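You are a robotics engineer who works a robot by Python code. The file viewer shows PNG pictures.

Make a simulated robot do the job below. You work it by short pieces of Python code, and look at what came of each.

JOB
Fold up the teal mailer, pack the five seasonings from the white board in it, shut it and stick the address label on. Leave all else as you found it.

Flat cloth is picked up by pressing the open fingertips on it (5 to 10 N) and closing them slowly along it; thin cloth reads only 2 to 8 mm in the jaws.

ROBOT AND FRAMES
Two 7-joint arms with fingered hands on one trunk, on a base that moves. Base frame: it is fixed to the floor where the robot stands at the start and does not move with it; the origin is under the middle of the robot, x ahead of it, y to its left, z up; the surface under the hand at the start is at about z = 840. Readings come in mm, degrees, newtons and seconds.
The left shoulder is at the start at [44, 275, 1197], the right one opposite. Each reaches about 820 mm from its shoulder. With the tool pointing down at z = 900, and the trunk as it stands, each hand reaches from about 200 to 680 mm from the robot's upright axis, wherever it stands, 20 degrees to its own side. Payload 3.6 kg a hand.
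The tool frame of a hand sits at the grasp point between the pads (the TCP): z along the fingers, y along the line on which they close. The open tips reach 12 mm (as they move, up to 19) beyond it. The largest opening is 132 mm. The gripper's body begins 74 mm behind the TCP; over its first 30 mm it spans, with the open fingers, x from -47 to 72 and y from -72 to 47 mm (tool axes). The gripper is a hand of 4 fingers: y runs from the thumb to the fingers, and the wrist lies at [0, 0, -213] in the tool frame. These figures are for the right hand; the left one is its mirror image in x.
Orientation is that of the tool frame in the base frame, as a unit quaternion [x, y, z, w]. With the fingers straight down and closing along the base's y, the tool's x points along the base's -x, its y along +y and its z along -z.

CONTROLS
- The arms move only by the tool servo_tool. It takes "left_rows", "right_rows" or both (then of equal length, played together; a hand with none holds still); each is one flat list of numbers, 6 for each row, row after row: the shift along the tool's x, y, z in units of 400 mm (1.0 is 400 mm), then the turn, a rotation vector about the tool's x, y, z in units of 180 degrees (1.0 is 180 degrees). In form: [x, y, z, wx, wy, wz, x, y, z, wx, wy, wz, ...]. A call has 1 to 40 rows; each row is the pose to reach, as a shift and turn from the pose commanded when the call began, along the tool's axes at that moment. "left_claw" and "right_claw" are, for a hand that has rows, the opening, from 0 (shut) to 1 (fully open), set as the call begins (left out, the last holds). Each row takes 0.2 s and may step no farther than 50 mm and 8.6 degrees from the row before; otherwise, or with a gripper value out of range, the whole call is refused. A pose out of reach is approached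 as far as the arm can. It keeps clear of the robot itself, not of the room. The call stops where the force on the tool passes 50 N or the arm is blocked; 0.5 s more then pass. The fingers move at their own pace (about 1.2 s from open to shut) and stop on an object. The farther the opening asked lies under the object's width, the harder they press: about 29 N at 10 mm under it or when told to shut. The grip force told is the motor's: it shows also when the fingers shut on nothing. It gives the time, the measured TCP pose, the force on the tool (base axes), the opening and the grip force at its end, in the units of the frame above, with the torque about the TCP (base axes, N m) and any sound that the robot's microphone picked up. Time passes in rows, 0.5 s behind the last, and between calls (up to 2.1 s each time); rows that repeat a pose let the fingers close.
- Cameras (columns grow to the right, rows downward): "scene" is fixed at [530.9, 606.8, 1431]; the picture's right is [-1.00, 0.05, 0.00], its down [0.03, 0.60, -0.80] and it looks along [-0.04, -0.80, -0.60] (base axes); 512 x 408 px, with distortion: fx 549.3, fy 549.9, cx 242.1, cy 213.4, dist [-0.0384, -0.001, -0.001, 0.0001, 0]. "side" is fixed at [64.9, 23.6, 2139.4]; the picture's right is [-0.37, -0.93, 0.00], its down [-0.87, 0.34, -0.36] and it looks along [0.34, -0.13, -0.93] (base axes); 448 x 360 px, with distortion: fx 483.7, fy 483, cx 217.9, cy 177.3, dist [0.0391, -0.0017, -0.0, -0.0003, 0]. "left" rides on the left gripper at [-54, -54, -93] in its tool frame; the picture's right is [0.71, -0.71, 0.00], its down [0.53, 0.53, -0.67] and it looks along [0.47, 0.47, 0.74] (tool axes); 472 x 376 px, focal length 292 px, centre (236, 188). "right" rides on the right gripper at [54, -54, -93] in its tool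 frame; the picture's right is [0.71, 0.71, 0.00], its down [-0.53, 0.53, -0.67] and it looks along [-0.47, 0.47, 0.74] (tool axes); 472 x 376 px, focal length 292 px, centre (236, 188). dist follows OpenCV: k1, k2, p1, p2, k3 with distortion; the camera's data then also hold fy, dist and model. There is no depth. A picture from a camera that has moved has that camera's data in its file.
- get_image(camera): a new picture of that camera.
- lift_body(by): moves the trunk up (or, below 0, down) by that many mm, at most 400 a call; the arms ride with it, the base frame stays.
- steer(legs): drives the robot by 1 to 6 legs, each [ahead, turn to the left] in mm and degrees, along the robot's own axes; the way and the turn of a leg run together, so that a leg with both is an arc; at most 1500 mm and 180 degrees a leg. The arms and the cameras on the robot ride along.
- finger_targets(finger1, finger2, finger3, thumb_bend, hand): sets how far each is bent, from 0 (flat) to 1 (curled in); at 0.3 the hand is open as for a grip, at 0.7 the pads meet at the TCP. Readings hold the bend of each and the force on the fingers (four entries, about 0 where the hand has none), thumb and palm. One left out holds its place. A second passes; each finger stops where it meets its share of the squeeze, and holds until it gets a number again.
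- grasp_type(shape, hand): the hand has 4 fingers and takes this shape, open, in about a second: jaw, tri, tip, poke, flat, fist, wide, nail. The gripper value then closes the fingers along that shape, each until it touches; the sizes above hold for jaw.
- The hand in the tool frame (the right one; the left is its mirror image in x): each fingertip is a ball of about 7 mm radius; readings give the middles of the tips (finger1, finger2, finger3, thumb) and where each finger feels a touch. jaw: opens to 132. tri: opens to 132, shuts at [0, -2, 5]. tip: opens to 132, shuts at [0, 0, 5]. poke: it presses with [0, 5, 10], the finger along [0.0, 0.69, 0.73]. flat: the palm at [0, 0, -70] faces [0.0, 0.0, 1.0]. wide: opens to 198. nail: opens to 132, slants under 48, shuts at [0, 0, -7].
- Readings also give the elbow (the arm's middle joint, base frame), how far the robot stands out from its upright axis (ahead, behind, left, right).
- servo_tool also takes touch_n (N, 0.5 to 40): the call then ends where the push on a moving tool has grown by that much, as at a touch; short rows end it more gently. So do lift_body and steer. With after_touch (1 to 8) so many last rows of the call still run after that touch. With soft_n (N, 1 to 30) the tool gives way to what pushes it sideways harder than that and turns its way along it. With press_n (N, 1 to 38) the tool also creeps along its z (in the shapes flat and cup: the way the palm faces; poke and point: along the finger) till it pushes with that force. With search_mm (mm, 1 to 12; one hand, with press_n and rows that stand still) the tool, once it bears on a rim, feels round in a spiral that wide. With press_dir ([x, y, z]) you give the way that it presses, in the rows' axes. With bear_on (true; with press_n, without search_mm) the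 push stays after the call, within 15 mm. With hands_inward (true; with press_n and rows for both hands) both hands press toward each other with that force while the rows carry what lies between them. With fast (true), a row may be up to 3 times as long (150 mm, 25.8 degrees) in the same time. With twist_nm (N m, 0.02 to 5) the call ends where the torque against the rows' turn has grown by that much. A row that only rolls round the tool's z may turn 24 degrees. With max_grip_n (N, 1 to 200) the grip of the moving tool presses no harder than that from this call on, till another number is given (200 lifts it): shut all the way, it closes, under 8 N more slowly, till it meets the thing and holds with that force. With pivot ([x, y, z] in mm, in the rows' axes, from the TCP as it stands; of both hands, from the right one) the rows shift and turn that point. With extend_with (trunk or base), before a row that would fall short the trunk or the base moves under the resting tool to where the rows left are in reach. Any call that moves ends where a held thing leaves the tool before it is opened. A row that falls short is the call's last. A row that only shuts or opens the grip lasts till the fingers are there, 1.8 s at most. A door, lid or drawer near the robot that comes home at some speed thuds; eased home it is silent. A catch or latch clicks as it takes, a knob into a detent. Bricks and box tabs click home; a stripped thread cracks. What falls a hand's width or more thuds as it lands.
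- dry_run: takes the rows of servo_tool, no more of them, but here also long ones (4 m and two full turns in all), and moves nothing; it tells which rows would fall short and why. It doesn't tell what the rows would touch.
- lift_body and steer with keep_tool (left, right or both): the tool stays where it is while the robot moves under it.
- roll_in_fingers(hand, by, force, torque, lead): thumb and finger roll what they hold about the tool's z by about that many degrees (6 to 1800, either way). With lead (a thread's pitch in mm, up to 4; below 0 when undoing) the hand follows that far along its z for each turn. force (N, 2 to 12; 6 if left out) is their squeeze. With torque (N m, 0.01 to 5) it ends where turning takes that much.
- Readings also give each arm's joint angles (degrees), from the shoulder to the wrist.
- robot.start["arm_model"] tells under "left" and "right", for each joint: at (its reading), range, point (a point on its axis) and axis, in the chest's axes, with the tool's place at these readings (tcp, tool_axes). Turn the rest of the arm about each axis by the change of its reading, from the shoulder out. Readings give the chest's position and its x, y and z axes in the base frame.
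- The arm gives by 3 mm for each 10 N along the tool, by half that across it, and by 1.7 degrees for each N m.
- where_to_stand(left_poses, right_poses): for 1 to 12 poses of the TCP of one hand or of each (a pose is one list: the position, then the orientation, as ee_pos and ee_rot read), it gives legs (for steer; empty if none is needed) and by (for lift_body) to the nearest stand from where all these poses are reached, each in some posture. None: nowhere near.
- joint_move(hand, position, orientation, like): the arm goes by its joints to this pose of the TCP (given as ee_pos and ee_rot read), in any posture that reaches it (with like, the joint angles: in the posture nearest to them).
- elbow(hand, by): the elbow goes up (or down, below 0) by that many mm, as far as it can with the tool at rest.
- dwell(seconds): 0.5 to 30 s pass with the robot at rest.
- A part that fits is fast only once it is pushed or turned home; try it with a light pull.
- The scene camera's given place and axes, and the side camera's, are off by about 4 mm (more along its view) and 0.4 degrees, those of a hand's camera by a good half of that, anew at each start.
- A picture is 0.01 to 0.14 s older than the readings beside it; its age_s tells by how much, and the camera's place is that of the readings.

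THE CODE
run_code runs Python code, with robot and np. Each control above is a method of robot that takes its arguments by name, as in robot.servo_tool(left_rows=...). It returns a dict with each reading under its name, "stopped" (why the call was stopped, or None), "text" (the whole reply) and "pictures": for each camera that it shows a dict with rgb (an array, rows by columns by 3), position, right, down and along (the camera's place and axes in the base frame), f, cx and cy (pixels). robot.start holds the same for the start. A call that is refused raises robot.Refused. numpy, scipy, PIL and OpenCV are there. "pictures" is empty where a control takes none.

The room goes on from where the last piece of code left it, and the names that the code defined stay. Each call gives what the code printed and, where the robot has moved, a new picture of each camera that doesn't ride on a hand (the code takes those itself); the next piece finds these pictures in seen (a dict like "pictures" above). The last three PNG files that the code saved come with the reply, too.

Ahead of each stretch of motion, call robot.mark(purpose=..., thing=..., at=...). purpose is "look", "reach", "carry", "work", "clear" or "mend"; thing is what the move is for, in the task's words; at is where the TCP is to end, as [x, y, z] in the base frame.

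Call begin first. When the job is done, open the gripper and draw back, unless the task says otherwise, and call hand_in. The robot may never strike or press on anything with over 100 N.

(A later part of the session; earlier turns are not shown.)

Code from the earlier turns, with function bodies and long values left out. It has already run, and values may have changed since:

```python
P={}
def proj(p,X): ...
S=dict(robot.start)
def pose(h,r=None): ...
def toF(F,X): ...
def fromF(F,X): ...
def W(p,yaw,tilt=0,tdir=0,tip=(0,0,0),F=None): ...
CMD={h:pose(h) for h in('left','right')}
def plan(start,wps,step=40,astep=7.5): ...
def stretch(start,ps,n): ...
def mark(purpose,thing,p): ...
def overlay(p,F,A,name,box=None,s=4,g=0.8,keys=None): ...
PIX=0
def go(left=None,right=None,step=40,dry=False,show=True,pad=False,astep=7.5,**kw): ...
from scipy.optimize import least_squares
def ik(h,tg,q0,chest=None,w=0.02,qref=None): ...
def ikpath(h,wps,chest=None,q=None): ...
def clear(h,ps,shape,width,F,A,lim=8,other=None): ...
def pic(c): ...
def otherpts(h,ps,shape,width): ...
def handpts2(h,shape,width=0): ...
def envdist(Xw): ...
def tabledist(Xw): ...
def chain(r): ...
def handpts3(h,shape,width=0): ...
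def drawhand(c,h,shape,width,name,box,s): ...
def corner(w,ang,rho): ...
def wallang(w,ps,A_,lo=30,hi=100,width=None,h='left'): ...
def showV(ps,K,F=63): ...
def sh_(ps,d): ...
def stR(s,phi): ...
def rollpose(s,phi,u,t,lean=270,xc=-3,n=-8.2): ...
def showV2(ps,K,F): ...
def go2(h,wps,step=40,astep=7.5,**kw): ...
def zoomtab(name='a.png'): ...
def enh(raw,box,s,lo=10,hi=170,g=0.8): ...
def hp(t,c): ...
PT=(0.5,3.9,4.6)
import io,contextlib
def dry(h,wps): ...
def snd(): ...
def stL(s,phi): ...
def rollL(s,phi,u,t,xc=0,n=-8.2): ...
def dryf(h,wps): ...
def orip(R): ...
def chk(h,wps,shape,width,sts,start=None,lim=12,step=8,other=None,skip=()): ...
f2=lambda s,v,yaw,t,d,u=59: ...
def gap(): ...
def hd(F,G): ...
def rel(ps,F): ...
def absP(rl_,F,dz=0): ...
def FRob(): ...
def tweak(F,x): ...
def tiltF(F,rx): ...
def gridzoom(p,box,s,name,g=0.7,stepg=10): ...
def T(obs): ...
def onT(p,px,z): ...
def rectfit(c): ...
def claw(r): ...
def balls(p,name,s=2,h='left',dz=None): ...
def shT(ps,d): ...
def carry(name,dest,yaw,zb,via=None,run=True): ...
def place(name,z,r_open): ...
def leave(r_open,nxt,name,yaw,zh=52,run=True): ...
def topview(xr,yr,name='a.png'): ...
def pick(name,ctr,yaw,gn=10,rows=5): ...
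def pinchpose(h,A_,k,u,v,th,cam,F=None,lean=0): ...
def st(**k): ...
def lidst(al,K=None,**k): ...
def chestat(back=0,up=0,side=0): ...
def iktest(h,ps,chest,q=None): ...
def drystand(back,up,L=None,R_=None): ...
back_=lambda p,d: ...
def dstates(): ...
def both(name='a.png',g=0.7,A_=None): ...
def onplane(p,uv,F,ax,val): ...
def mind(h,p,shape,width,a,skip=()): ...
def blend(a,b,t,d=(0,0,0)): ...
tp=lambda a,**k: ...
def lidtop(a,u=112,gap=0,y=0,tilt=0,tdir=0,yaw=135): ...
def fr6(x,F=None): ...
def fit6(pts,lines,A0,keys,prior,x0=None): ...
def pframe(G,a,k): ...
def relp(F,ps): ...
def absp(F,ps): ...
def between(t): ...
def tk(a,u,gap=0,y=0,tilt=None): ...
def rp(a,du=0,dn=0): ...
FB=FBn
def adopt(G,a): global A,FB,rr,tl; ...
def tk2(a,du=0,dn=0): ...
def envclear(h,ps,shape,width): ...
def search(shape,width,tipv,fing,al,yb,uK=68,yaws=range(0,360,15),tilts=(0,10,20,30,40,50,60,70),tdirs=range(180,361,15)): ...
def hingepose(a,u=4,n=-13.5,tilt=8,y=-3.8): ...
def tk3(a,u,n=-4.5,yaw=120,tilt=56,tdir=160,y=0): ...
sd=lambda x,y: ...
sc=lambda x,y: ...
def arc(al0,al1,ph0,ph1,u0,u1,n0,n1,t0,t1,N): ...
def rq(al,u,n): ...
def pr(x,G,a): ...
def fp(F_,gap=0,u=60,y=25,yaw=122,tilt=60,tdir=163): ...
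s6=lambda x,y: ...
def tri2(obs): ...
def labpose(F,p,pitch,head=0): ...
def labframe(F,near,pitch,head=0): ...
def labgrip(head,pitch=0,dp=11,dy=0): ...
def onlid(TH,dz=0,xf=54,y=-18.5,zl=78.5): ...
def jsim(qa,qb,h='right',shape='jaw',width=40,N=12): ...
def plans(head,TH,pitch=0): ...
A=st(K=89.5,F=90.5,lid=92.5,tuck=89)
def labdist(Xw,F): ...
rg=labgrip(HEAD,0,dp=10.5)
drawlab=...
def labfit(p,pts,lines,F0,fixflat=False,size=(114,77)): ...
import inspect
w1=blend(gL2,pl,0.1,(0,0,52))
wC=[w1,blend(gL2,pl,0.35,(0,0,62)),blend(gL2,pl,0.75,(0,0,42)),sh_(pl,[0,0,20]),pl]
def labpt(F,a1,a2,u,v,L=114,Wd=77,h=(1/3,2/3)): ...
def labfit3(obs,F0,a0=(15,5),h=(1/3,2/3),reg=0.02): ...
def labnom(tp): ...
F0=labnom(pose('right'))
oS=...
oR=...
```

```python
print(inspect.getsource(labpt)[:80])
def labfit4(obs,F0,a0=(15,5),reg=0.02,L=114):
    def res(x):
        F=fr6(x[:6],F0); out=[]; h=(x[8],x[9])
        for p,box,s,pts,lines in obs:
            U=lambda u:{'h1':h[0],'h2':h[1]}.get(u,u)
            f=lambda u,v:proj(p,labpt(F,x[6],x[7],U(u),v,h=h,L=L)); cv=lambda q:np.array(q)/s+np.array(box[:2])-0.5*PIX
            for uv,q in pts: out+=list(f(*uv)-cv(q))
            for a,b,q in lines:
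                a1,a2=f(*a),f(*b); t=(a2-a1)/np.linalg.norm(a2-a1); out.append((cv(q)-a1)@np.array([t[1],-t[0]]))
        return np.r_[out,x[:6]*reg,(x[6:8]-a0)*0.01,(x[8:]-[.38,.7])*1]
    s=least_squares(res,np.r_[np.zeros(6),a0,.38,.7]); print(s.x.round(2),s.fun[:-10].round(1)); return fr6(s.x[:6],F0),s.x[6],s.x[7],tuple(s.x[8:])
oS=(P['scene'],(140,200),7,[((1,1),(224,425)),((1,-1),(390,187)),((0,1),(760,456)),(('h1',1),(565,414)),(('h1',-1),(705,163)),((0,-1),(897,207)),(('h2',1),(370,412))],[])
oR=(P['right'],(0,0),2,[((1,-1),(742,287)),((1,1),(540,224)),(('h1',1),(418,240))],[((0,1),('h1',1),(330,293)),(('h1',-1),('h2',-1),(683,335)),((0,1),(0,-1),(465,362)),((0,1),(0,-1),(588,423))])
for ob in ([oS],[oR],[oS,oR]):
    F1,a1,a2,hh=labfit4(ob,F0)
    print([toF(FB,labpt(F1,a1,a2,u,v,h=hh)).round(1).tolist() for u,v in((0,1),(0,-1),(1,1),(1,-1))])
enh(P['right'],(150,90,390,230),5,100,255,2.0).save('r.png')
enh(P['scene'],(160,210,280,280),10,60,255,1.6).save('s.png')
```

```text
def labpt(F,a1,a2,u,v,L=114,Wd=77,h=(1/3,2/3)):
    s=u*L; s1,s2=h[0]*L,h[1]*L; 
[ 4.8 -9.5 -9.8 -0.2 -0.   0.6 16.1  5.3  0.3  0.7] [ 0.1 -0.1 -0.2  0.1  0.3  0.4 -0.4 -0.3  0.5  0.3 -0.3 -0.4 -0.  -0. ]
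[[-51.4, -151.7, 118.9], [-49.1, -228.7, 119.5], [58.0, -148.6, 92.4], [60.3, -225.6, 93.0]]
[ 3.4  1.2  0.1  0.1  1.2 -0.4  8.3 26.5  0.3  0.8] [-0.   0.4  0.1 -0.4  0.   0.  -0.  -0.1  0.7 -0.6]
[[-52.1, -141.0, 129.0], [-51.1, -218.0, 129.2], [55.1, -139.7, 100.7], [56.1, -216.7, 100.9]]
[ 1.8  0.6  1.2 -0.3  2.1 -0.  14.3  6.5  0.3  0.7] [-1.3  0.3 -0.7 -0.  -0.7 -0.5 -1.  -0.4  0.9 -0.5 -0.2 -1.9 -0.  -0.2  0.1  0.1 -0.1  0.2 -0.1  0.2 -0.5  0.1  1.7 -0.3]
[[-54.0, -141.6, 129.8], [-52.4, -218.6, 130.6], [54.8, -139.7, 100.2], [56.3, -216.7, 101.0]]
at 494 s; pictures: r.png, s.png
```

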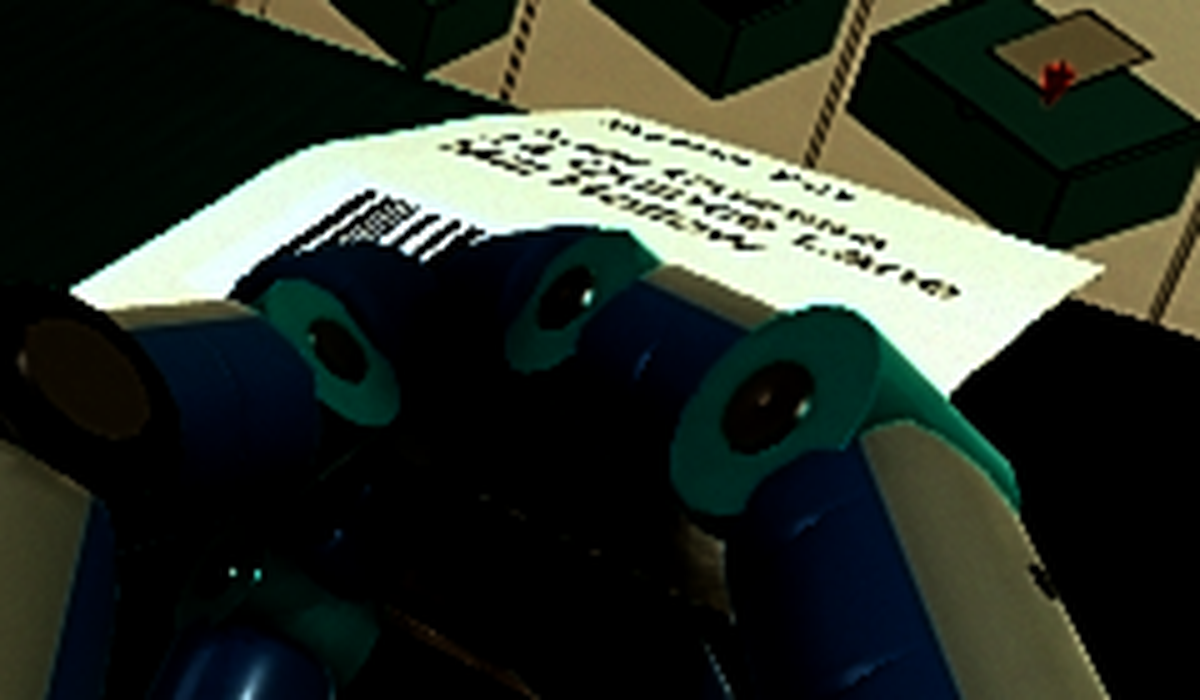

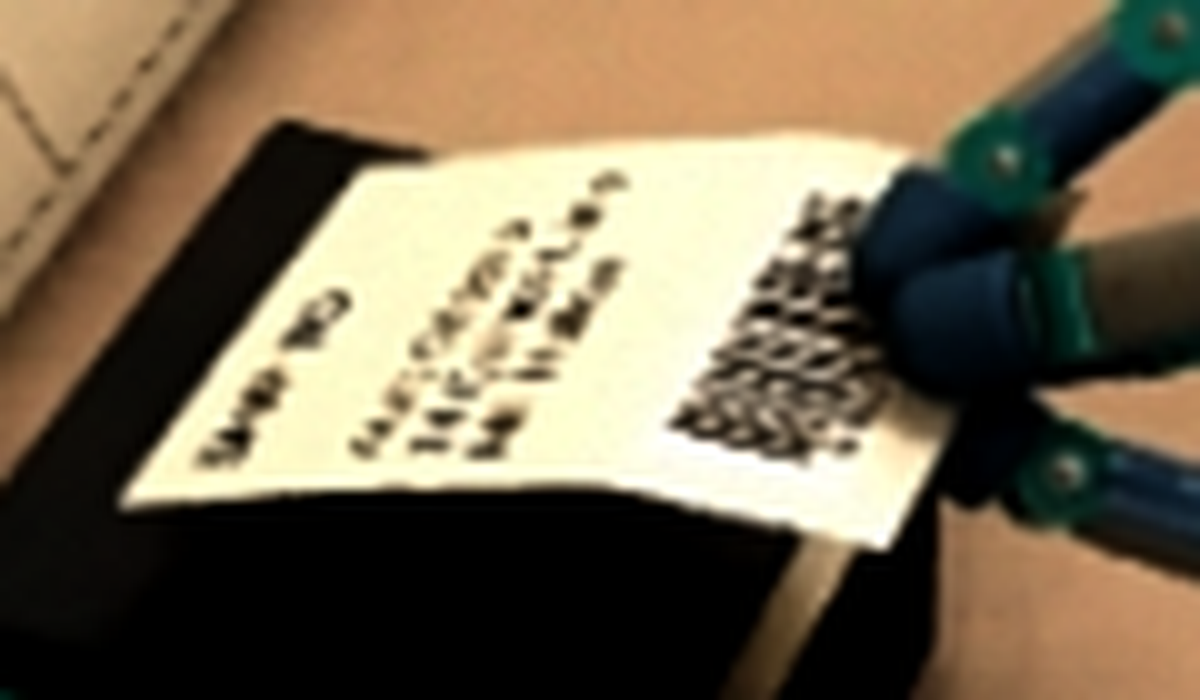

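```python
from scipy.optimize import minimize
rg2=relp(F1,pose('right'))   # measured tool pose in the frame of the label's first panel
print(rg,rg2)
K=76/np.radians(15.5)
def shape(th,hn):
    """angles of panels 2,3 with the near edge hn over the lid, first panel pitched th"""
    t0=np.radians(th)
    E=lambda a:0.5*K*((a[0]-t0)**2+(a[1]-a[0])**2)-38*(1.5*np.sin(a[0])+0.5*np.sin(a[1]))
    cons=[{'type':'ineq','fun':lambda a:hn-38*(np.sin(t0)+np.sin(a[0])+np.sin(a[1]))},{'type':'ineq','fun':lambda a:hn-38*(np.sin(t0)+np.sin(a[0]))}]
    a=minimize(E,[t0,t0],constraints=cons).x
    return np.degrees(a),38*(np.cos(t0)+np.cos(a).sum()),hn-38*(np.sin(t0)+np.sin(a).sum())
def lay(th,hn,xf=54,y=-18.5,zl=79.3):
    a,L,zf=shape(th,hn); return absp(labframe(FB,[xf-L,y,zl+hn],th),rg2)
print(shape(4,100))
for th in (12,16,20,24,28):
    for hn in (22,26,30,34):
        p=lay(th,hn); print(th,hn,np.round(shape(th,hn)[0]),toF(FB,p[0]).round(),clear('right',p,'jaw',2,FB,A,12,None),'|',clear('right',p,'jaw',16,FB,A,12,None))
```

```text
(array([ 6.4, -2.9,  0. ]), array([[ 0.4,  0.4,  0.8],
       [-0.6, -0.6,  0.6],
       [ 0.7, -0.7, -0. ]])) (array([ 4.6, -3.5, -1. ]), array([[ 0.4,  0.4,  0.8],
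       [-0.6, -0.6,  0.6],
       [ 0.7, -0.7,  0. ]]))
(array([18.6, 22.2]), np.float64(109.10620643620815), np.float64(70.87144787855078))
12 22 [12.  9.] [-53. -22.  99.] F/f2a:-7 lid/f2a:-4 tuck/f2a:-4 F/f2b:-3 lid/f2b:-3 tuck/f2b:-3 F/f3b:0 | lid/f2a:-7 tuck/f2a:-7 F/f2a:-6 lid/f2b:-5 tuck/f2b:-4 F/f2b:-2 F/f3b:-2
12 26 [15. 13.] [-53. -22. 103.] F/f2a:-4 lid/f2a:-1 tuck/f2a:-1 F/f2b:0 lid/f2b:1 tuck/f2b:2 F/f3b:4 | F/f2a:-5 lid/f2a:-3 tuck/f2a:-3 F/f2b:-1 lid/f2b:-1 tuck/f2b:0 F/f3b:2
12 30 [17. 16.] [-52. -22. 107.] F/f2a:0 F/f2b:3 lid/f2a:3 tuck/f2a:3 lid/f2b:5 tuck/f2b:6 F/f3b:7 | F/f2a:-2 lid/f2a:1 tuck/f2a:1 F/f2b:2 lid/f2b:2 tuck/f2b:4 F/f3b:6
12 34 [20. 20.] [-50. -22. 111.] F/f2a:4 F/f2b:7 lid/f2a:7 tuck/f2a:7 lid/f2b:9 tuck/f2b:10 F/f3b:11 | F/f2a:2 lid/f2a:5 tuck/f2a:5 F/f2b:6 lid/f2b:6 tuck/f2b:8 F/f3b:9
16 22 [12.  6.] [-53. -22.  99.] F/f2a:-8 F/f2b:-4 lid/f2a:-3 tuck/f2a:-3 lid/f2b:-2 tuck/f2b:-2 F/f3b:2 | F/f2a:-8 lid/f2a:-5 lid/f2b:-5 tuck/f2a:-5 tuck/f2b:-4 F/f2b:-3 F/f3b:-1
16 26 [14.  9.] [-53. -22. 103.] F/f2a:-4 F/f2b:-1 lid/f2a:1 tuck/f2a:1 lid/f2b:2 tuck/f2b:2 F/f3b:6 | F/f2a:-6 F/f2b:-2 lid/f2a:-1 lid/f2b:-1 tuck/f2a:-1 tuck/f2b:0 F/f3b:3
16 30 [17. 13.] [-52. -22. 107.] F/f2a:0 F/f2b:3 lid/f2a:4 tuck/f2a:4 lid/f2b:6 tuck/f2b:6 F/f3b:9 | F/f2a:-2 F/f2b:2 lid/f2a:2 tuck/f2a:2 lid/f2b:3 tuck/f2b:4 F/f3b:7
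16 34 [19. 17.] [-51. -22. 111.] F/f2a:4 F/f2b:7 lid/f2a:8 tuck/f2a:8 lid/f2b:10 tuck/f2b:10 | F/f2a:2 F/f2b:5 lid/f2a:6 tuck/f2a:6 lid/f2b:7 tuck/f2b:8 F/f3b:11
20 22 [11.  3.] [-53. -22.  99.] F/f2a:-7 F/f2b:-4 lid/f2a:-1 lid/f2b:-1 tuck/f2a:-1 tuck/f2b:-1 F/f3b:3 | F/f2a:-9 F/f2b:-4 lid/f2b:-4 lid/f2a:-3 tuck/f2a:-3 tuck/f2b:-3 lid/f2c:0
20 26 [13.  6.] [-52. -22. 103.] F/f2a:-3 F/f2b:-1 lid/f2a:2 tuck/f2a:2 lid/f2b:3 tuck/f2b:3 F/f3b:7 | F/f2a:-5 F/f2b:-2 lid/f2a:0 lid/f2b:0 tuck/f2a:0 tuck/f2b:1 lid/f2c:4
20 30 [16. 10.] [-52. -22. 107.] F/f2a:1 F/f2b:3 lid/f2a:6 tuck/f2a:6 lid/f2b:7 tuck/f2b:7 F/f3b:11 | F/f2a:-1 F/f2b:2 lid/f2a:4 lid/f2b:4 tuck/f2a:4 tuck/f2b:5 lid/f2c:8
20 34 [18. 14.] [-51. -22. 111.] F/f2a:5 F/f2b:7 lid/f2a:10 tuck/f2a:10 lid/f2b:11 tuck/f2b:11 | F/f2a:3 F/f2b:5 lid/f2a:8 lid/f2b:8 tuck/f2a:8 tuck/f2b:9 lid/f2c:12
24 22 [10. -0.] [-52. -22.  98.] F/f2a:-6 F/f2b:-3 lid/f2a:0 lid/f2b:0 tuck/f2a:0 tuck/f2b:0 lid/f2c:3 | F/f2a:-8 F/f2b:-5 lid/f2b:-3 tuck/f2b:-3 lid/f2a:-2 tuck/f2a:-2 lid/f2c:0
24 26 [13.  3.] [-52. -22. 102.] F/f2a:-2 F/f2b:0 lid/f2a:4 lid/f2b:4 tuck/f2a:4 tuck/f2b:4 lid/f2c:7 | F/f2a:-4 F/f2b:-2 lid/f2b:1 lid/f2a:2 tuck/f2a:2 tuck/f2b:2 lid/f2c:4
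24 30 [15.  7.] [-51. -22. 106.] F/f2a:2 F/f2b:4 lid/f2a:7 tuck/f2a:7 lid/f2b:8 tuck/f2b:8 lid/f2c:11 | F/f2a:0 F/f2b:2 lid/f2a:5 lid/f2b:5 tuck/f2a:5 tuck/f2b:6 lid/f2c:8
24 34 [18. 11.] [-50. -22. 110.] F/f2a:6 F/f2b:8 lid/f2a:11 tuck/f2a:11 lid/f2b:12 tuck/f2b:12 | F/f2a:4 F/f2b:6 lid/f2a:9 lid/f2b:9 tuck/f2a:9 tuck/f2b:10 lid/f2c:12
28 22 [6. 0.] [-52. -22.  98.] F/f2a:-4 F/f2b:-3 lid/f2b:1 tuck/f2b:1 lid/f2a:2 tuck/f2a:2 lid/f2c:3 | F/f2a:-6 F/f2b:-5 lid/f2b:-1 tuck/f2b:-1 lid/f2a:0 lid/f2c:0 tuck/f2a:0
28 26 [12.  0.] [-51. -22. 102.] F/f2a:0 F/f2b:1 lid/f2a:5 lid/f2b:5 tuck/f2a:5 tuck/f2b:5 lid/f2c:7 | F/f2a:-2 F/f2b:-1 lid/f2a:3 lid/f2b:3 tuck/f2a:3 tuck/f2b:3 lid/f2c:4
28 30 [15.  4.] [-51. -22. 106.] F/f2a:4 F/f2b:5 lid/f2a:9 lid/f2b:9 tuck/f2a:9 tuck/f2b:9 lid/f2c:11 | F/f2a:2 F/f2b:3 lid/f2a:7 lid/f2b:7 tuck/f2a:7 tuck/f2b:7 lid/f2c:8
28 34 [17.  8.] [-50. -22. 110.] F/f2a:8 F/f2b:9 | F/f2a:6 F/f2b:7 lid/f2a:11 lid/f2b:11 tuck/f2a:11 tuck/f2b:11 lid/f2c:12
at 494 s; pictures: none, as the robot has not moved
```

```python
TH=26
def layh(th,hn,xf=54,y=-18.5,zl=79.3):
    a,L,zf=shape(th,hn); return absp(labframe(FB,[xf-L,y,zl+hn],th),rg2),zf
for th,hn in((10,70),(14,60),(16,56),(18,54),(20,48),(23,40),(26,33)):
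    p,zf=layh(th,hn); print(th,hn,toF(FB,p[0]).round(1),round(zf,1),np.round(shape(th,hn)[0]))
pH=layh(14,62)[0]; pl=lay(26,33)
wC=[blend(CMD['right'],pH,0.3,(0,0,9)),blend(CMD['right'],pH,0.7,(0,0,10)),pH]
wD=[lay(19,50),lay(23,41),pl]
print([toF(FB,w[0]).round() for w in wC+wD])
print(dryf('right',wC+wD+[back_(pl,45)]))
ikpath('right',wC+wD+[back_(pl,45)])
print(PT)
for yaw,tilt,td in[(135,12,150),(120,12,135),(122,25,150),(122,30,135),(110,25,120),(122,20,110),(100,30,110)]:
    pin=W([36,-16,86.5],yaw,tilt,td,tip=PT)
    q,e,a=ik('left',pin,np.array(S['left_joint angles']),None)
    print(yaw,tilt,td,np.round(q),round(e),round(a),clear('left',pin,'poke',0,FB,A,30,(pl,'jaw',16)))
```

```text
10 70 [-47.4 -22.  147.5] 30.4 [24. 27.]
14 60 [-44.9 -22.  137.2] 13.6 [28. 31.]
16 56 [-43.5 -22.  133. ] 6.4 [29. 33.]
18 54 [-42.  -22.  130.9] 1.2 [31. 34.]
20 48 [-45.2 -22.  124.7] 0.0 [27. 28.]
23 40 [-48.8 -22.  116.5] 0.0 [22. 17.]
26 33 [-50.5 -22.  109.3] 0.0 [17.  8.]
[array([ -46., -134.,  144.]), array([-45., -70., 147.]), array([-45., -22., 139.]), array([-44., -22., 127.]), array([-48., -22., 118.]), array([-50., -22., 109.])]
every row is in reach
0 [  33.   68.  -58.  135.  -32.  -38. -128.] err 0 0 elbow [-356.  112.  202.]
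1 [  50.   59.  -72.  135.  -23.  -53. -130.] err 0 0 elbow [-283.  154.  209.]
2 [  60.   50.  -80.  132.  -19.  -61. -126.] err 0 0 elbow [-234.  199.  217.]
3 [  65.   51.  -85.  131.  -15.  -61. -121.] err 0 0 elbow [-225.  202.  238.]
4 [  68.   51.  -88.  132.  -12.  -61. -118.] err 0 0 elbow [-219.  204.  251.]
5 [  70.   51.  -89.  132.   -9.  -60. -115.] err 0 0 elbow [-216.  206.  259.]
6 [  70.   57.  -91.  141.  -11.  -64. -115.] err 0 0 elbow [-231.  183.  271.]
(0.5, 3.9, 4.6)
135 12 150 [  91.   11.  -72.   57. -100.   79.   17.] 0 0 lid/thT:0 lid/thc:10 lid/thb:19 hand/f3a:20 lid/f2b:21 lid/f2c:23 hand/f3b:24
120 12 135 [ 90.  11. -70.  57. -98.  79.  -0.] 0 0 lid/thT:0 hand/f3a:10 lid/thc:10 hand/f3b:14 lid/thb:19 lid/f2b:21 lid/f2c:23
122 25 150 [  90.   19.  -77.   76. -108.   67.   18.] 0 0 hand/f3a:1 lid/thT:1 hand/f3b:6 lid/thc:11 lid/f2b:14 lid/f2c:17 lid/f3b:20
122 30 135 [  86.   24.  -75.   80. -108.   60.   17.] 0 0 hand/f3a:-1 lid/thT:1 hand/f3b:4 lid/f2b:9 lid/f2c:12 lid/thc:12 lid/f2a:16
110 25 120 [  83.   20.  -67.   71. -101.   67.   -6.] 0 0 lid/thT:1 hand/f3a:3 hand/f3b:5 lid/thc:11 lid/f2b:12 lid/f2c:15 lid/f2T:21
122 20 110 [ 84.  16. -64.  62. -97.  74.  -0.] 0 0 lid/thT:0 lid/thc:11 hand/f3a:14 lid/f2b:15 hand/f3b:16 lid/f2c:18 lid/thb:20
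100 30 110 [ 79.  21. -63.  72. -98.  65. -21.] 0 0 lid/thT:1 hand/f3a:7 lid/f2b:8 hand/f3b:10 lid/f2c:12 lid/thc:12 lid/f2a:15
at 494 s; pictures: scene, side
```

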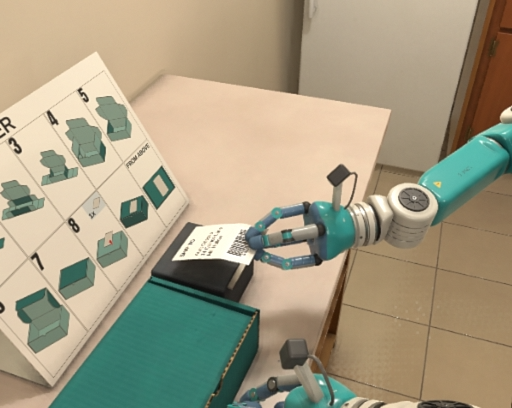

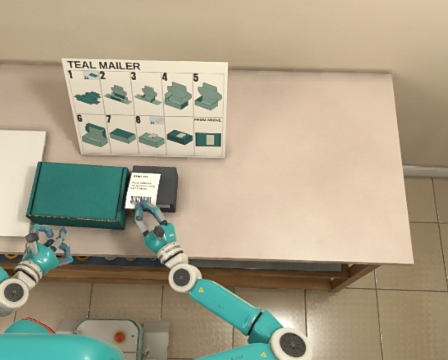

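```python
OL=(135,12,150)
wL=[W([-116,26,118],123,54,162,tip=PT),W([-70,32,138],128,38,158,tip=PT),W([-10,28,136],133,20,153,tip=PT),W([32,6,126],*OL,tip=PT)]
pin=W([36,-17,86.5],*OL,tip=PT)
chk('left',wL+[sh_(pin,[0,0,15]),pin],'poke',0,A,lim=35,other=(pH,'jaw',2))
chk('left',wL+[sh_(pin,[0,0,15]),pin],'poke',0,A,lim=35,other=(pl,'jaw',16))
chk('right',wC+wD,'jaw',2,A,lim=35,other=(wL[-1],'poke',0))
ikpath('left',wL+[pin])
with contextlib.redirect_stdout(io.StringIO()): r=go(left=wL+[pin],right=wC+wD,dry=True)
print(r['text'].split('\n')[0])
```

```text
0 [-118.   25.  123.] F/thT:33
1 [-71.  31. 144.] hand/f3a:26 hand/f3b:27 hand/thb:29 hand/thc:31 hand/tha:31 hand/thT:33 hand/f3c:34
2 [ -9.  26. 142.] hand/f3a:2 hand/f3b:3 hand/f3c:12 hand/f3T:20 hand/thb:24 hand/thc:25 hand/thT:27 hand/tha:31
3 [ 34.   4. 131.] hand/f3a:3 hand/f3b:3 hand/f3c:12 hand/f3T:21
4 [ 38. -19. 107.] lid/thT:15 hand/f3a:16 hand/f3b:18 lid/thc:25 hand/body:26 hand/f3c:31 lid/thb:34
5 [ 38. -19.  92.] lid/thT:0 lid/thc:10 hand/body:16 lid/thb:19 lid/f2b:21 hand/f3a:22 lid/f2c:23 hand/f3b:28
0 [-118.   25.  123.] hand/thT:28 hand/thc:28 hand/thb:29 F/thT:33
1 [-71.  31. 144.] hand/f3a:26 hand/f3b:28 hand/thb:30 hand/f3c:30 hand/thc:31 hand/thT:31 hand/f3T:34
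2 [ -9.  26. 142.] hand/f3b:11 hand/f3a:11 hand/f3c:19 hand/f3T:27 hand/thT:30 hand/thc:30 hand/thb:31
3 [ 34.   4. 131.] hand/f3a:20 hand/f3b:21 hand/f3c:30
4 [ 38. -19. 107.] lid/thT:15 hand/f3a:25 lid/thc:25 hand/f3b:27 lid/thb:34
5 [ 38. -19.  92.] lid/thT:0 lid/thc:10 lid/thb:19 hand/f3a:21 lid/f2b:21 lid/f2c:23 hand/f3b:24
0 [ -46. -134.  144.] table/f2a:13 table/f2b:15 table/f3b:22 table/f2c:24 table/f3c:25 table/f3a:26 table/f2T:28 table/body:33
1 [-45. -70. 147.] table/f2a:24 table/f2b:26 hand/thT:31
2 [-45. -22. 139.] hand/f1T:18 hand/f1c:18 hand/f1b:20 hand/thT:22 hand/thc:27 hand/f2T:30 F/f2a:32 hand/f3T:33 hand/thb:33
3 [-44. -22. 127.] hand/f1b:22 hand/f1c:22 F/f2a:22 hand/f1T:23 F/f2b:25 lid/f2a:25 lid/f2b:26 tuck/f2a:26 hand/thT:30
4 [-48. -22. 118.] F/f2a:13 F/f2b:15 lid/f2a:18 lid/f2b:18 tuck/f2a:18 tuck/f2b:19 lid/f2c:22 F/f3b:26
5 [-50. -22. 109.] F/f2a:6 F/f2b:7 lid/f2a:11 tuck/f2a:11 lid/f2b:11 tuck/f2b:11 lid/f2c:14
0 [ 108.   25. -104.  132. -147.   82.   87.] err 0 0 elbow [-146.  916.  410.]
1 [ 107.   36.  -94.  120. -122.   63.   65.] err 0 0 elbow [-150.  972.  422.]
2 [102.  31. -86.  91. -93.  67.  34.] err 0 0 elbow [-140.  952.  390.]
3 [101.  18. -85.  64. -83.  73.  18.] err 0 0 elbow [-140.  890.  368.]
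4 [ 99.  12. -88.  57. -84.  70.  17.] err 0 0 elbow [-144.  861.  344.]
every row is in reach
at 494 s; pictures: scene, side
```

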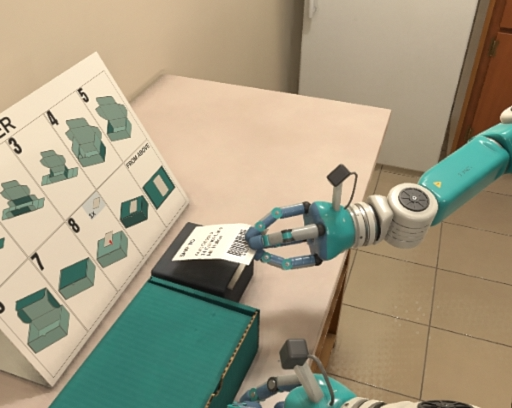

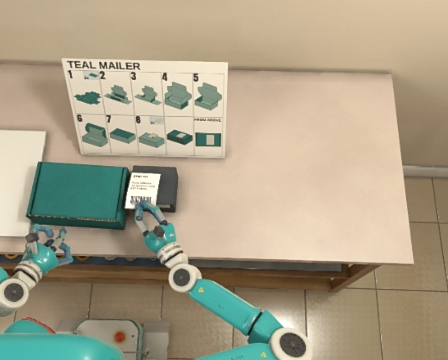

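```python
wL=[W([-116,30,118],123,54,162,tip=PT),W([-68,48,133],128,38,158,tip=PT),W([-10,54,130],133,20,153,tip=PT),W([30,46,120],*OL,tip=PT)]
chk('left',wL,'poke',0,A,lim=35,other=(pH,'jaw',2))
chk('right',wC,'jaw',2,A,lim=35,other=(wL[-1],'poke',0))
for w in wL: print(envclear('left',w,'poke',0))
pH2=sh_(pH,[1.5,1.2,4])
wC=[blend(CMD['right'],pH2,0.3,(0,0,9)),blend(CMD['right'],pH2,0.7,(0,0,10)),pH2]
with contextlib.redirect_stdout(io.StringIO()): r=go(left=wL,right=wC,dry=True,step=20)
print(r['text'].split('\n')[0])
if r['text'].startswith('every row'):
    mark('carry','address label',pH2[0])
    r=go(left=wL,right=wC,step=18,astep=6)
    pic('right'); pic('scene'); pic('side'); pic('left')
    FTG=labframe(FB,[-60,-18.5,79.0],0)
    drawlab(P['right'],FTG,'r.png'); drawlab(P['left'],FTG,'l.png'); drawlab(P['side'],FTG,'d.png',(10,145,150,245),8)
```

```text
0 [-118.   29.  123.] F/thT:33
1 [-69.  47. 139.] 
2 [ -9.  52. 136.] hand/f3a:23 hand/f3b:25 hand/f3c:34
3 [ 32.  44. 125.] hand/f3a:19 hand/f3b:21 lid/thT:34 hand/f3c:35
0 [ -46. -134.  144.] table/f2a:13 table/f2b:15 table/f3b:22 table/f2c:24 table/f3c:25 table/f3a:26 table/f2T:28 table/body:33
1 [-45. -70. 147.] table/f2a:24 table/f2b:26
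2 [-45. -22. 139.] hand/thT:25 hand/f1T:28 hand/thc:30 F/f2a:32 hand/f3T:34 F/f2b:35
{'disp': (181, 'thT'), 'label': (193, 'thT'), 'stand': (259, 'thT')}
{'disp': (185, 'f3b'), 'label': (197, 'f3b'), 'stand': (223, 'thT')}
{'disp': (174, 'f3b'), 'label': (192, 'f3a'), 'stand': (171, 'thT')}
{'disp': (159, 'f3a'), 'label': (178, 'f3a'), 'stand': (121, 'cam')}
every row is in reach
t 498.2 stopped None
left tcpB [ 31.   47.1 125.3] F_B [ 0.1 -0.5  0.1] w 0.0 ff [0.0, 0.1, 0.1, 0.0, 0.1, 0.1] err [-1.2  3.  -0. ] roterr [-0.1  0.1  0.3]
   tips [[39.6, 63.8, 153.3], [13.6, 63.2, 148.2], [12.4, 36.5, 150.9], [32.0, 46.0, 120.3]] q [97.5, 26.4, -83.3, 73.7, -86.3, 73.2, 20.0]
right tcpB [-45.8 -20.8 140.1] F_B [-0.4 -0.3  0.1] w 1.4 ff [9.5, 11.5, 0.1, 0.1, 8.5, 0.0] err [-2.4 -0.  -3.1] roterr [ 0.1 -0.6  0.2]
   tips [[-37.7, -21.1, 142.9], [-40.2, -22.2, 134.1], [-44.9, -14.4, 136.1], [-43.8, -13.7, 144.1]] q [44.5, 45.2, -64.2, 131.7, -15.9, -56.6, -143.7]
  >> right_touch: [[3.5, 1.7, 5.7], [0.1, 2.6, 6.3], -, [-1.1, -4.3, 4.0]]
at 498 s; pictures: scene, side, r.png, l.png, d.png
```

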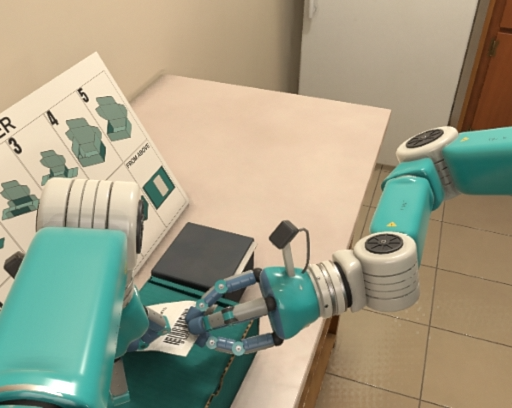

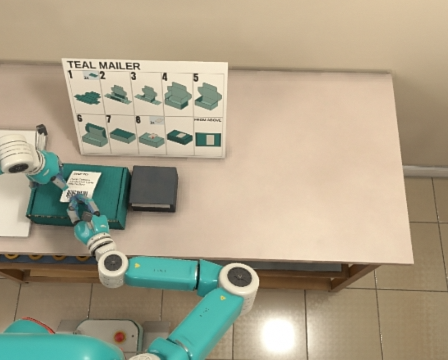

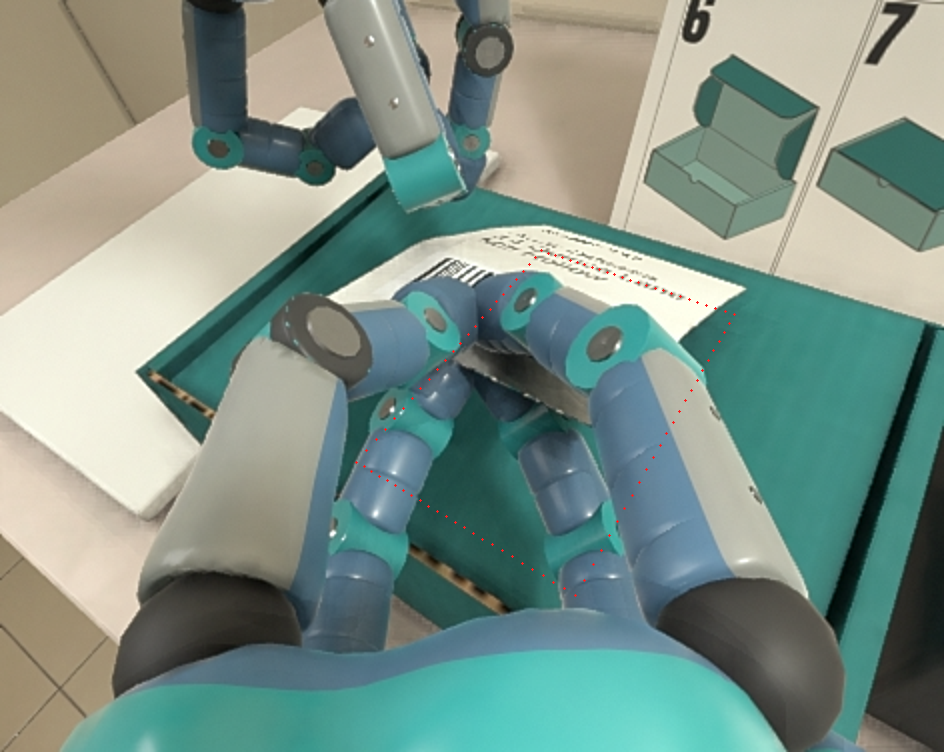

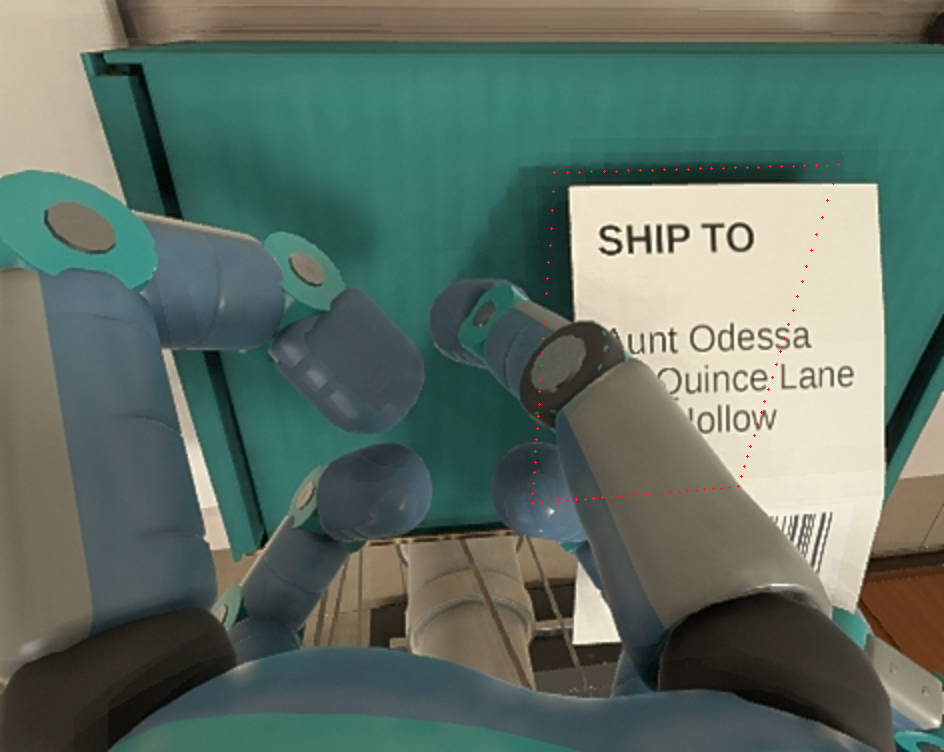

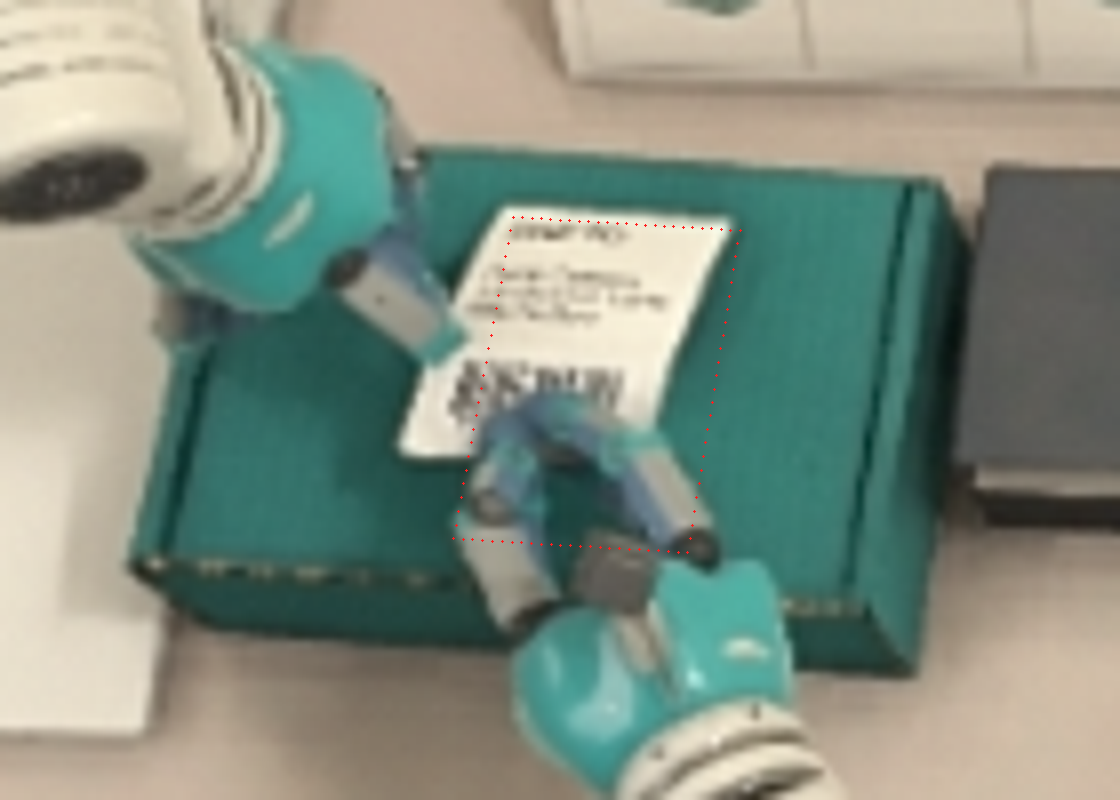

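```python
F0=labnom(pose('right'))
oL=(P['left'],(0,0),2,[((1,1),(569,186)),((1,-1),(878,184)),((1/3,-1),(886,497)),((0,1),(574,643))],[((1,1),(2/3,1),(573,310))])
oR=(P['right'],(0,0),2,[((1,-1),(746,289)),((1,1),(542,226)),((1/3,1),(420,241))],[((0,1),(1/3,1),(330,294)),((1/3,-1),(2/3,-1),(683,335))])
oD=(P['side'],(10,145),8,[((1,1),(503,208)),((1,-1),(736,219)),((0,1),(399,455))],[((1/3,-1),(2/3,-1),(685,340))])
for ob in ([oL],[oR],[oL,oR],[oL,oR,oD]):
    F2,a1,a2=labfit3(ob,F0,reg=0.1)
    print([toF(FB,labpt(F2,a1,a2,u,v)).round(1).tolist() for u,v in((0,1),(0,-1),(1,1),(1,-1))])
cv=lambda q,s=2,b=(0,0):np.array(q)/s+np.array(b)-0.5*PIX
overlay(P['left'],FB,A,'l.png',(0,0,472,376),2); overlay(P['right'],FB,A,'r.png',(0,0,472,376),2)
```

```text
[ 3.   2.2  0.5  0.5 -1.  -1.5 21.5 -2.9] [ 0.2  0.5  0.1  0.1  0.3 -0.9 -0.9  0.3 -0.2]
[[-48.2, 22.7, 141.7], [-50.0, -54.2, 140.9], [54.7, 20.7, 96.4], [52.9, -56.2, 95.7]]
[ 3.5 -0.  -1.3 -0.9  1.3 -1.1  6.5 23.5] [-0.  -0.   0.   0.  -0.1 -0.   0.   0. ]
[[-48.3, 20.5, 138.9], [-49.3, -56.5, 139.9], [52.6, 18.7, 92.5], [51.6, -58.3, 93.5]]
[ 2.4  0.7 -0.4 -1.2  2.3 -1.2 19.3 -4.4] [ 1.4  1.9 -0.   0.9 -0.2 -2.5  0.9 -2.1 -0.9 -0.2 -0.6  0.   0.1 -2.   0.4 -1.7 -0.9]
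[[-49.2, 21.2, 139.8], [-50.3, -55.8, 141.2], [53.0, 18.9, 92.1], [52.0, -58.1, 93.6]]
[ 2.4  0.6 -0.5 -1.2  2.2 -1.2 19.4 -4.4] [ 1.4  1.9 -0.   0.9 -0.2 -2.5  0.9 -2.1 -0.9 -0.2 -0.6 -0.   0.1 -2.1  0.5 -1.6 -0.8  0.3 -0.3 -0.4  0.2  0.1 -0.7 -0.4]
[[-49.3, 21.2, 139.7], [-50.3, -55.8, 141.2], [53.0, 18.9, 92.1], [52.0, -58.1, 93.6]]
at 498 s; pictures: l.png, r.png
```

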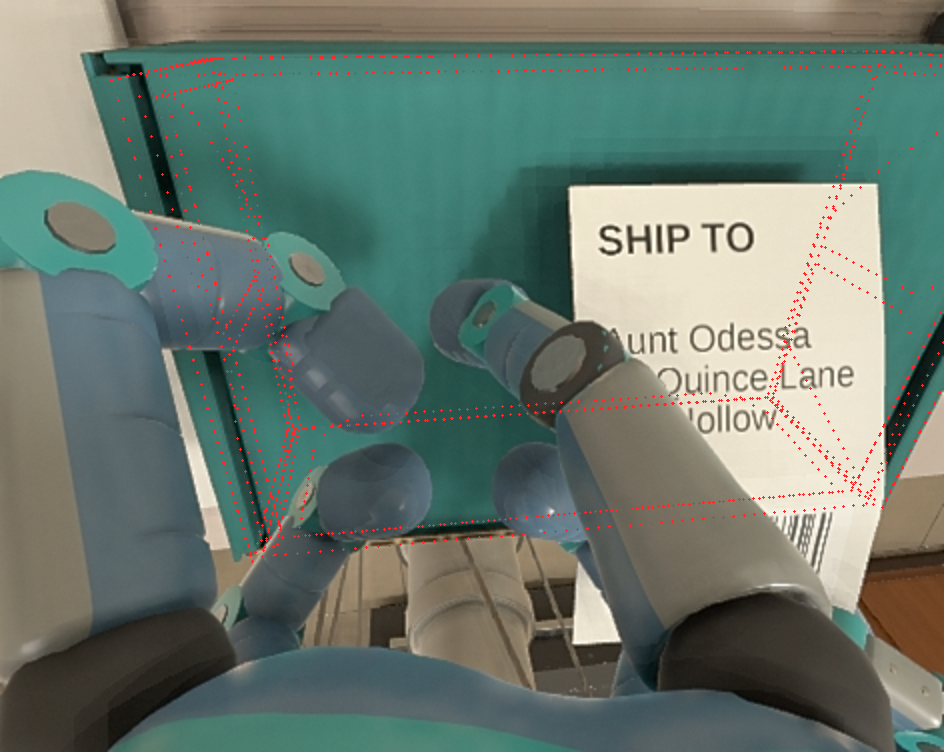

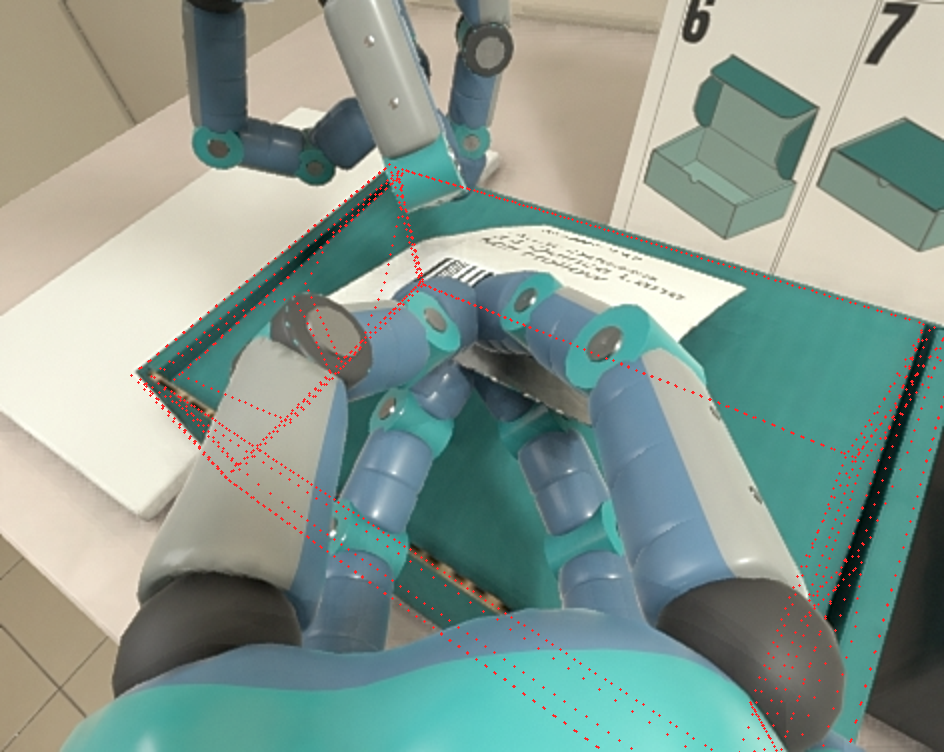

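```python
def corrL(p): return sh_(p,[2.7,2.2,3.5])
wD=[corrL(lay(18,54)),corrL(lay(21,46)),corrL(lay(24,38)),corrL(lay(26,33))]
plc=wD[-1]
pin=W([36,-18,86.5],*OL,tip=PT)
wL2=[W([34,38,114],*OL,tip=PT),W([38,22,108],*OL,tip=PT),W([38,2,103],*OL,tip=PT),sh_(pin,[0,0,12])]
pr=plan(CMD['right'],wD,4,3); pl_=stretch(CMD['left'],plan(CMD['left'],wL2,20,5),len(pr))
print(len(pr))
for a,b in zip(pl_,pr):
    tb=sh_(b,[-2.4,0,-3.1])
    print(toF(FB,a[0]+a[1]@np.array(PT)).round(),toF(FB,tb[0]).round(),clear('left',a,'poke',0,FB,A,25,(tb,'jaw',2)))
```

```text
11
[ 32.  42. 117.] [-44. -20. 137.] hand/f3a:22
[ 34.  37. 113.] [-43. -20. 134.] hand/f3a:21 hand/f3b:25
[ 37.  28. 110.] [-42. -20. 131.] hand/f3a:17 hand/f3b:20 lid/thT:24
[ 38.  20. 108.] [-43. -20. 129.] hand/f3a:17 hand/f3b:20 lid/thT:21
[ 38.  15. 106.] [-45. -20. 126.] hand/f3a:19 lid/thT:20 hand/f3b:21
[ 38.   9. 105.] [-46. -20. 123.] lid/thT:18 hand/f3a:21 hand/f3b:23
[ 38.   4. 103.] [-47. -20. 120.] lid/thT:17 hand/f3a:23 hand/f3b:25
[ 38.  -2. 102.] [-48. -20. 118.] lid/thT:16 hand/f3a:23
[ 37.  -7. 101.] [-49. -20. 115.] lid/thT:15 lid/thc:24 hand/f3a:25
[ 37. -13. 100.] [-50. -20. 112.] lid/thT:13 lid/thc:23
[ 36. -18.  98.] [-50. -20. 110.] lid/thT:12 lid/thc:22
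at 498 s; pictures: none, as the robot has not moved
```

```python
mark('carry','address label',plc[0])
r=go(left=pl_,right=pr,step=50,astep=8.6)
pic('right'); pic('scene'); pic('side'); pic('left')
drawlab(P['right'],FTG,'r.png'); drawlab(P['left'],FTG,'l.png'); drawlab(P['side'],FTG,'d.png',(10,145,150,245),8)
```

```text
t 500.9 stopped None
left tcpB [ 36.3 -17.  102.7] F_B [-0.5  0.1  0. ] w 0.0 ff [0.0, 0.0, 0.0, 0.0, 0.0, 0.1] err [-1.9  2.9 -1.1] roterr [-0.   0.2  0.3]
   tips [[44.9, -0.4, 130.7], [19.0, -0.9, 125.6], [17.8, -27.6, 128.4], [37.3, -18.0, 97.7]] q [97.9, 13.1, -83.7, 58.8, -86.6, 72.5, 18.3]
right tcpB [-48.3 -20.2 108.8] F_B [-0.7 -0.3 -0.3] w 1.4 ff [9.9, 11.9, 0.0, 0.1, 9.1, 0.1] err [-0.5 -0.4 -4. ] roterr [-0.  -0.4 -0.1]
   tips [[-39.8, -20.5, 109.8], [-44.6, -21.2, 102.6], [-48.2, -13.9, 104.7], [-45.4, -13.1, 112.3]] q [46.8, 45.4, -64.7, 130.9, -2.8, -58.3, -142.1]
  >> right_touch: [[3.3, 0.7, 5.0], [-0.9, 3.1, 4.7], -, [-0.7, -3.9, 5.6]]
at 501 s; pictures: scene, side, r.png, l.png, d.png
```

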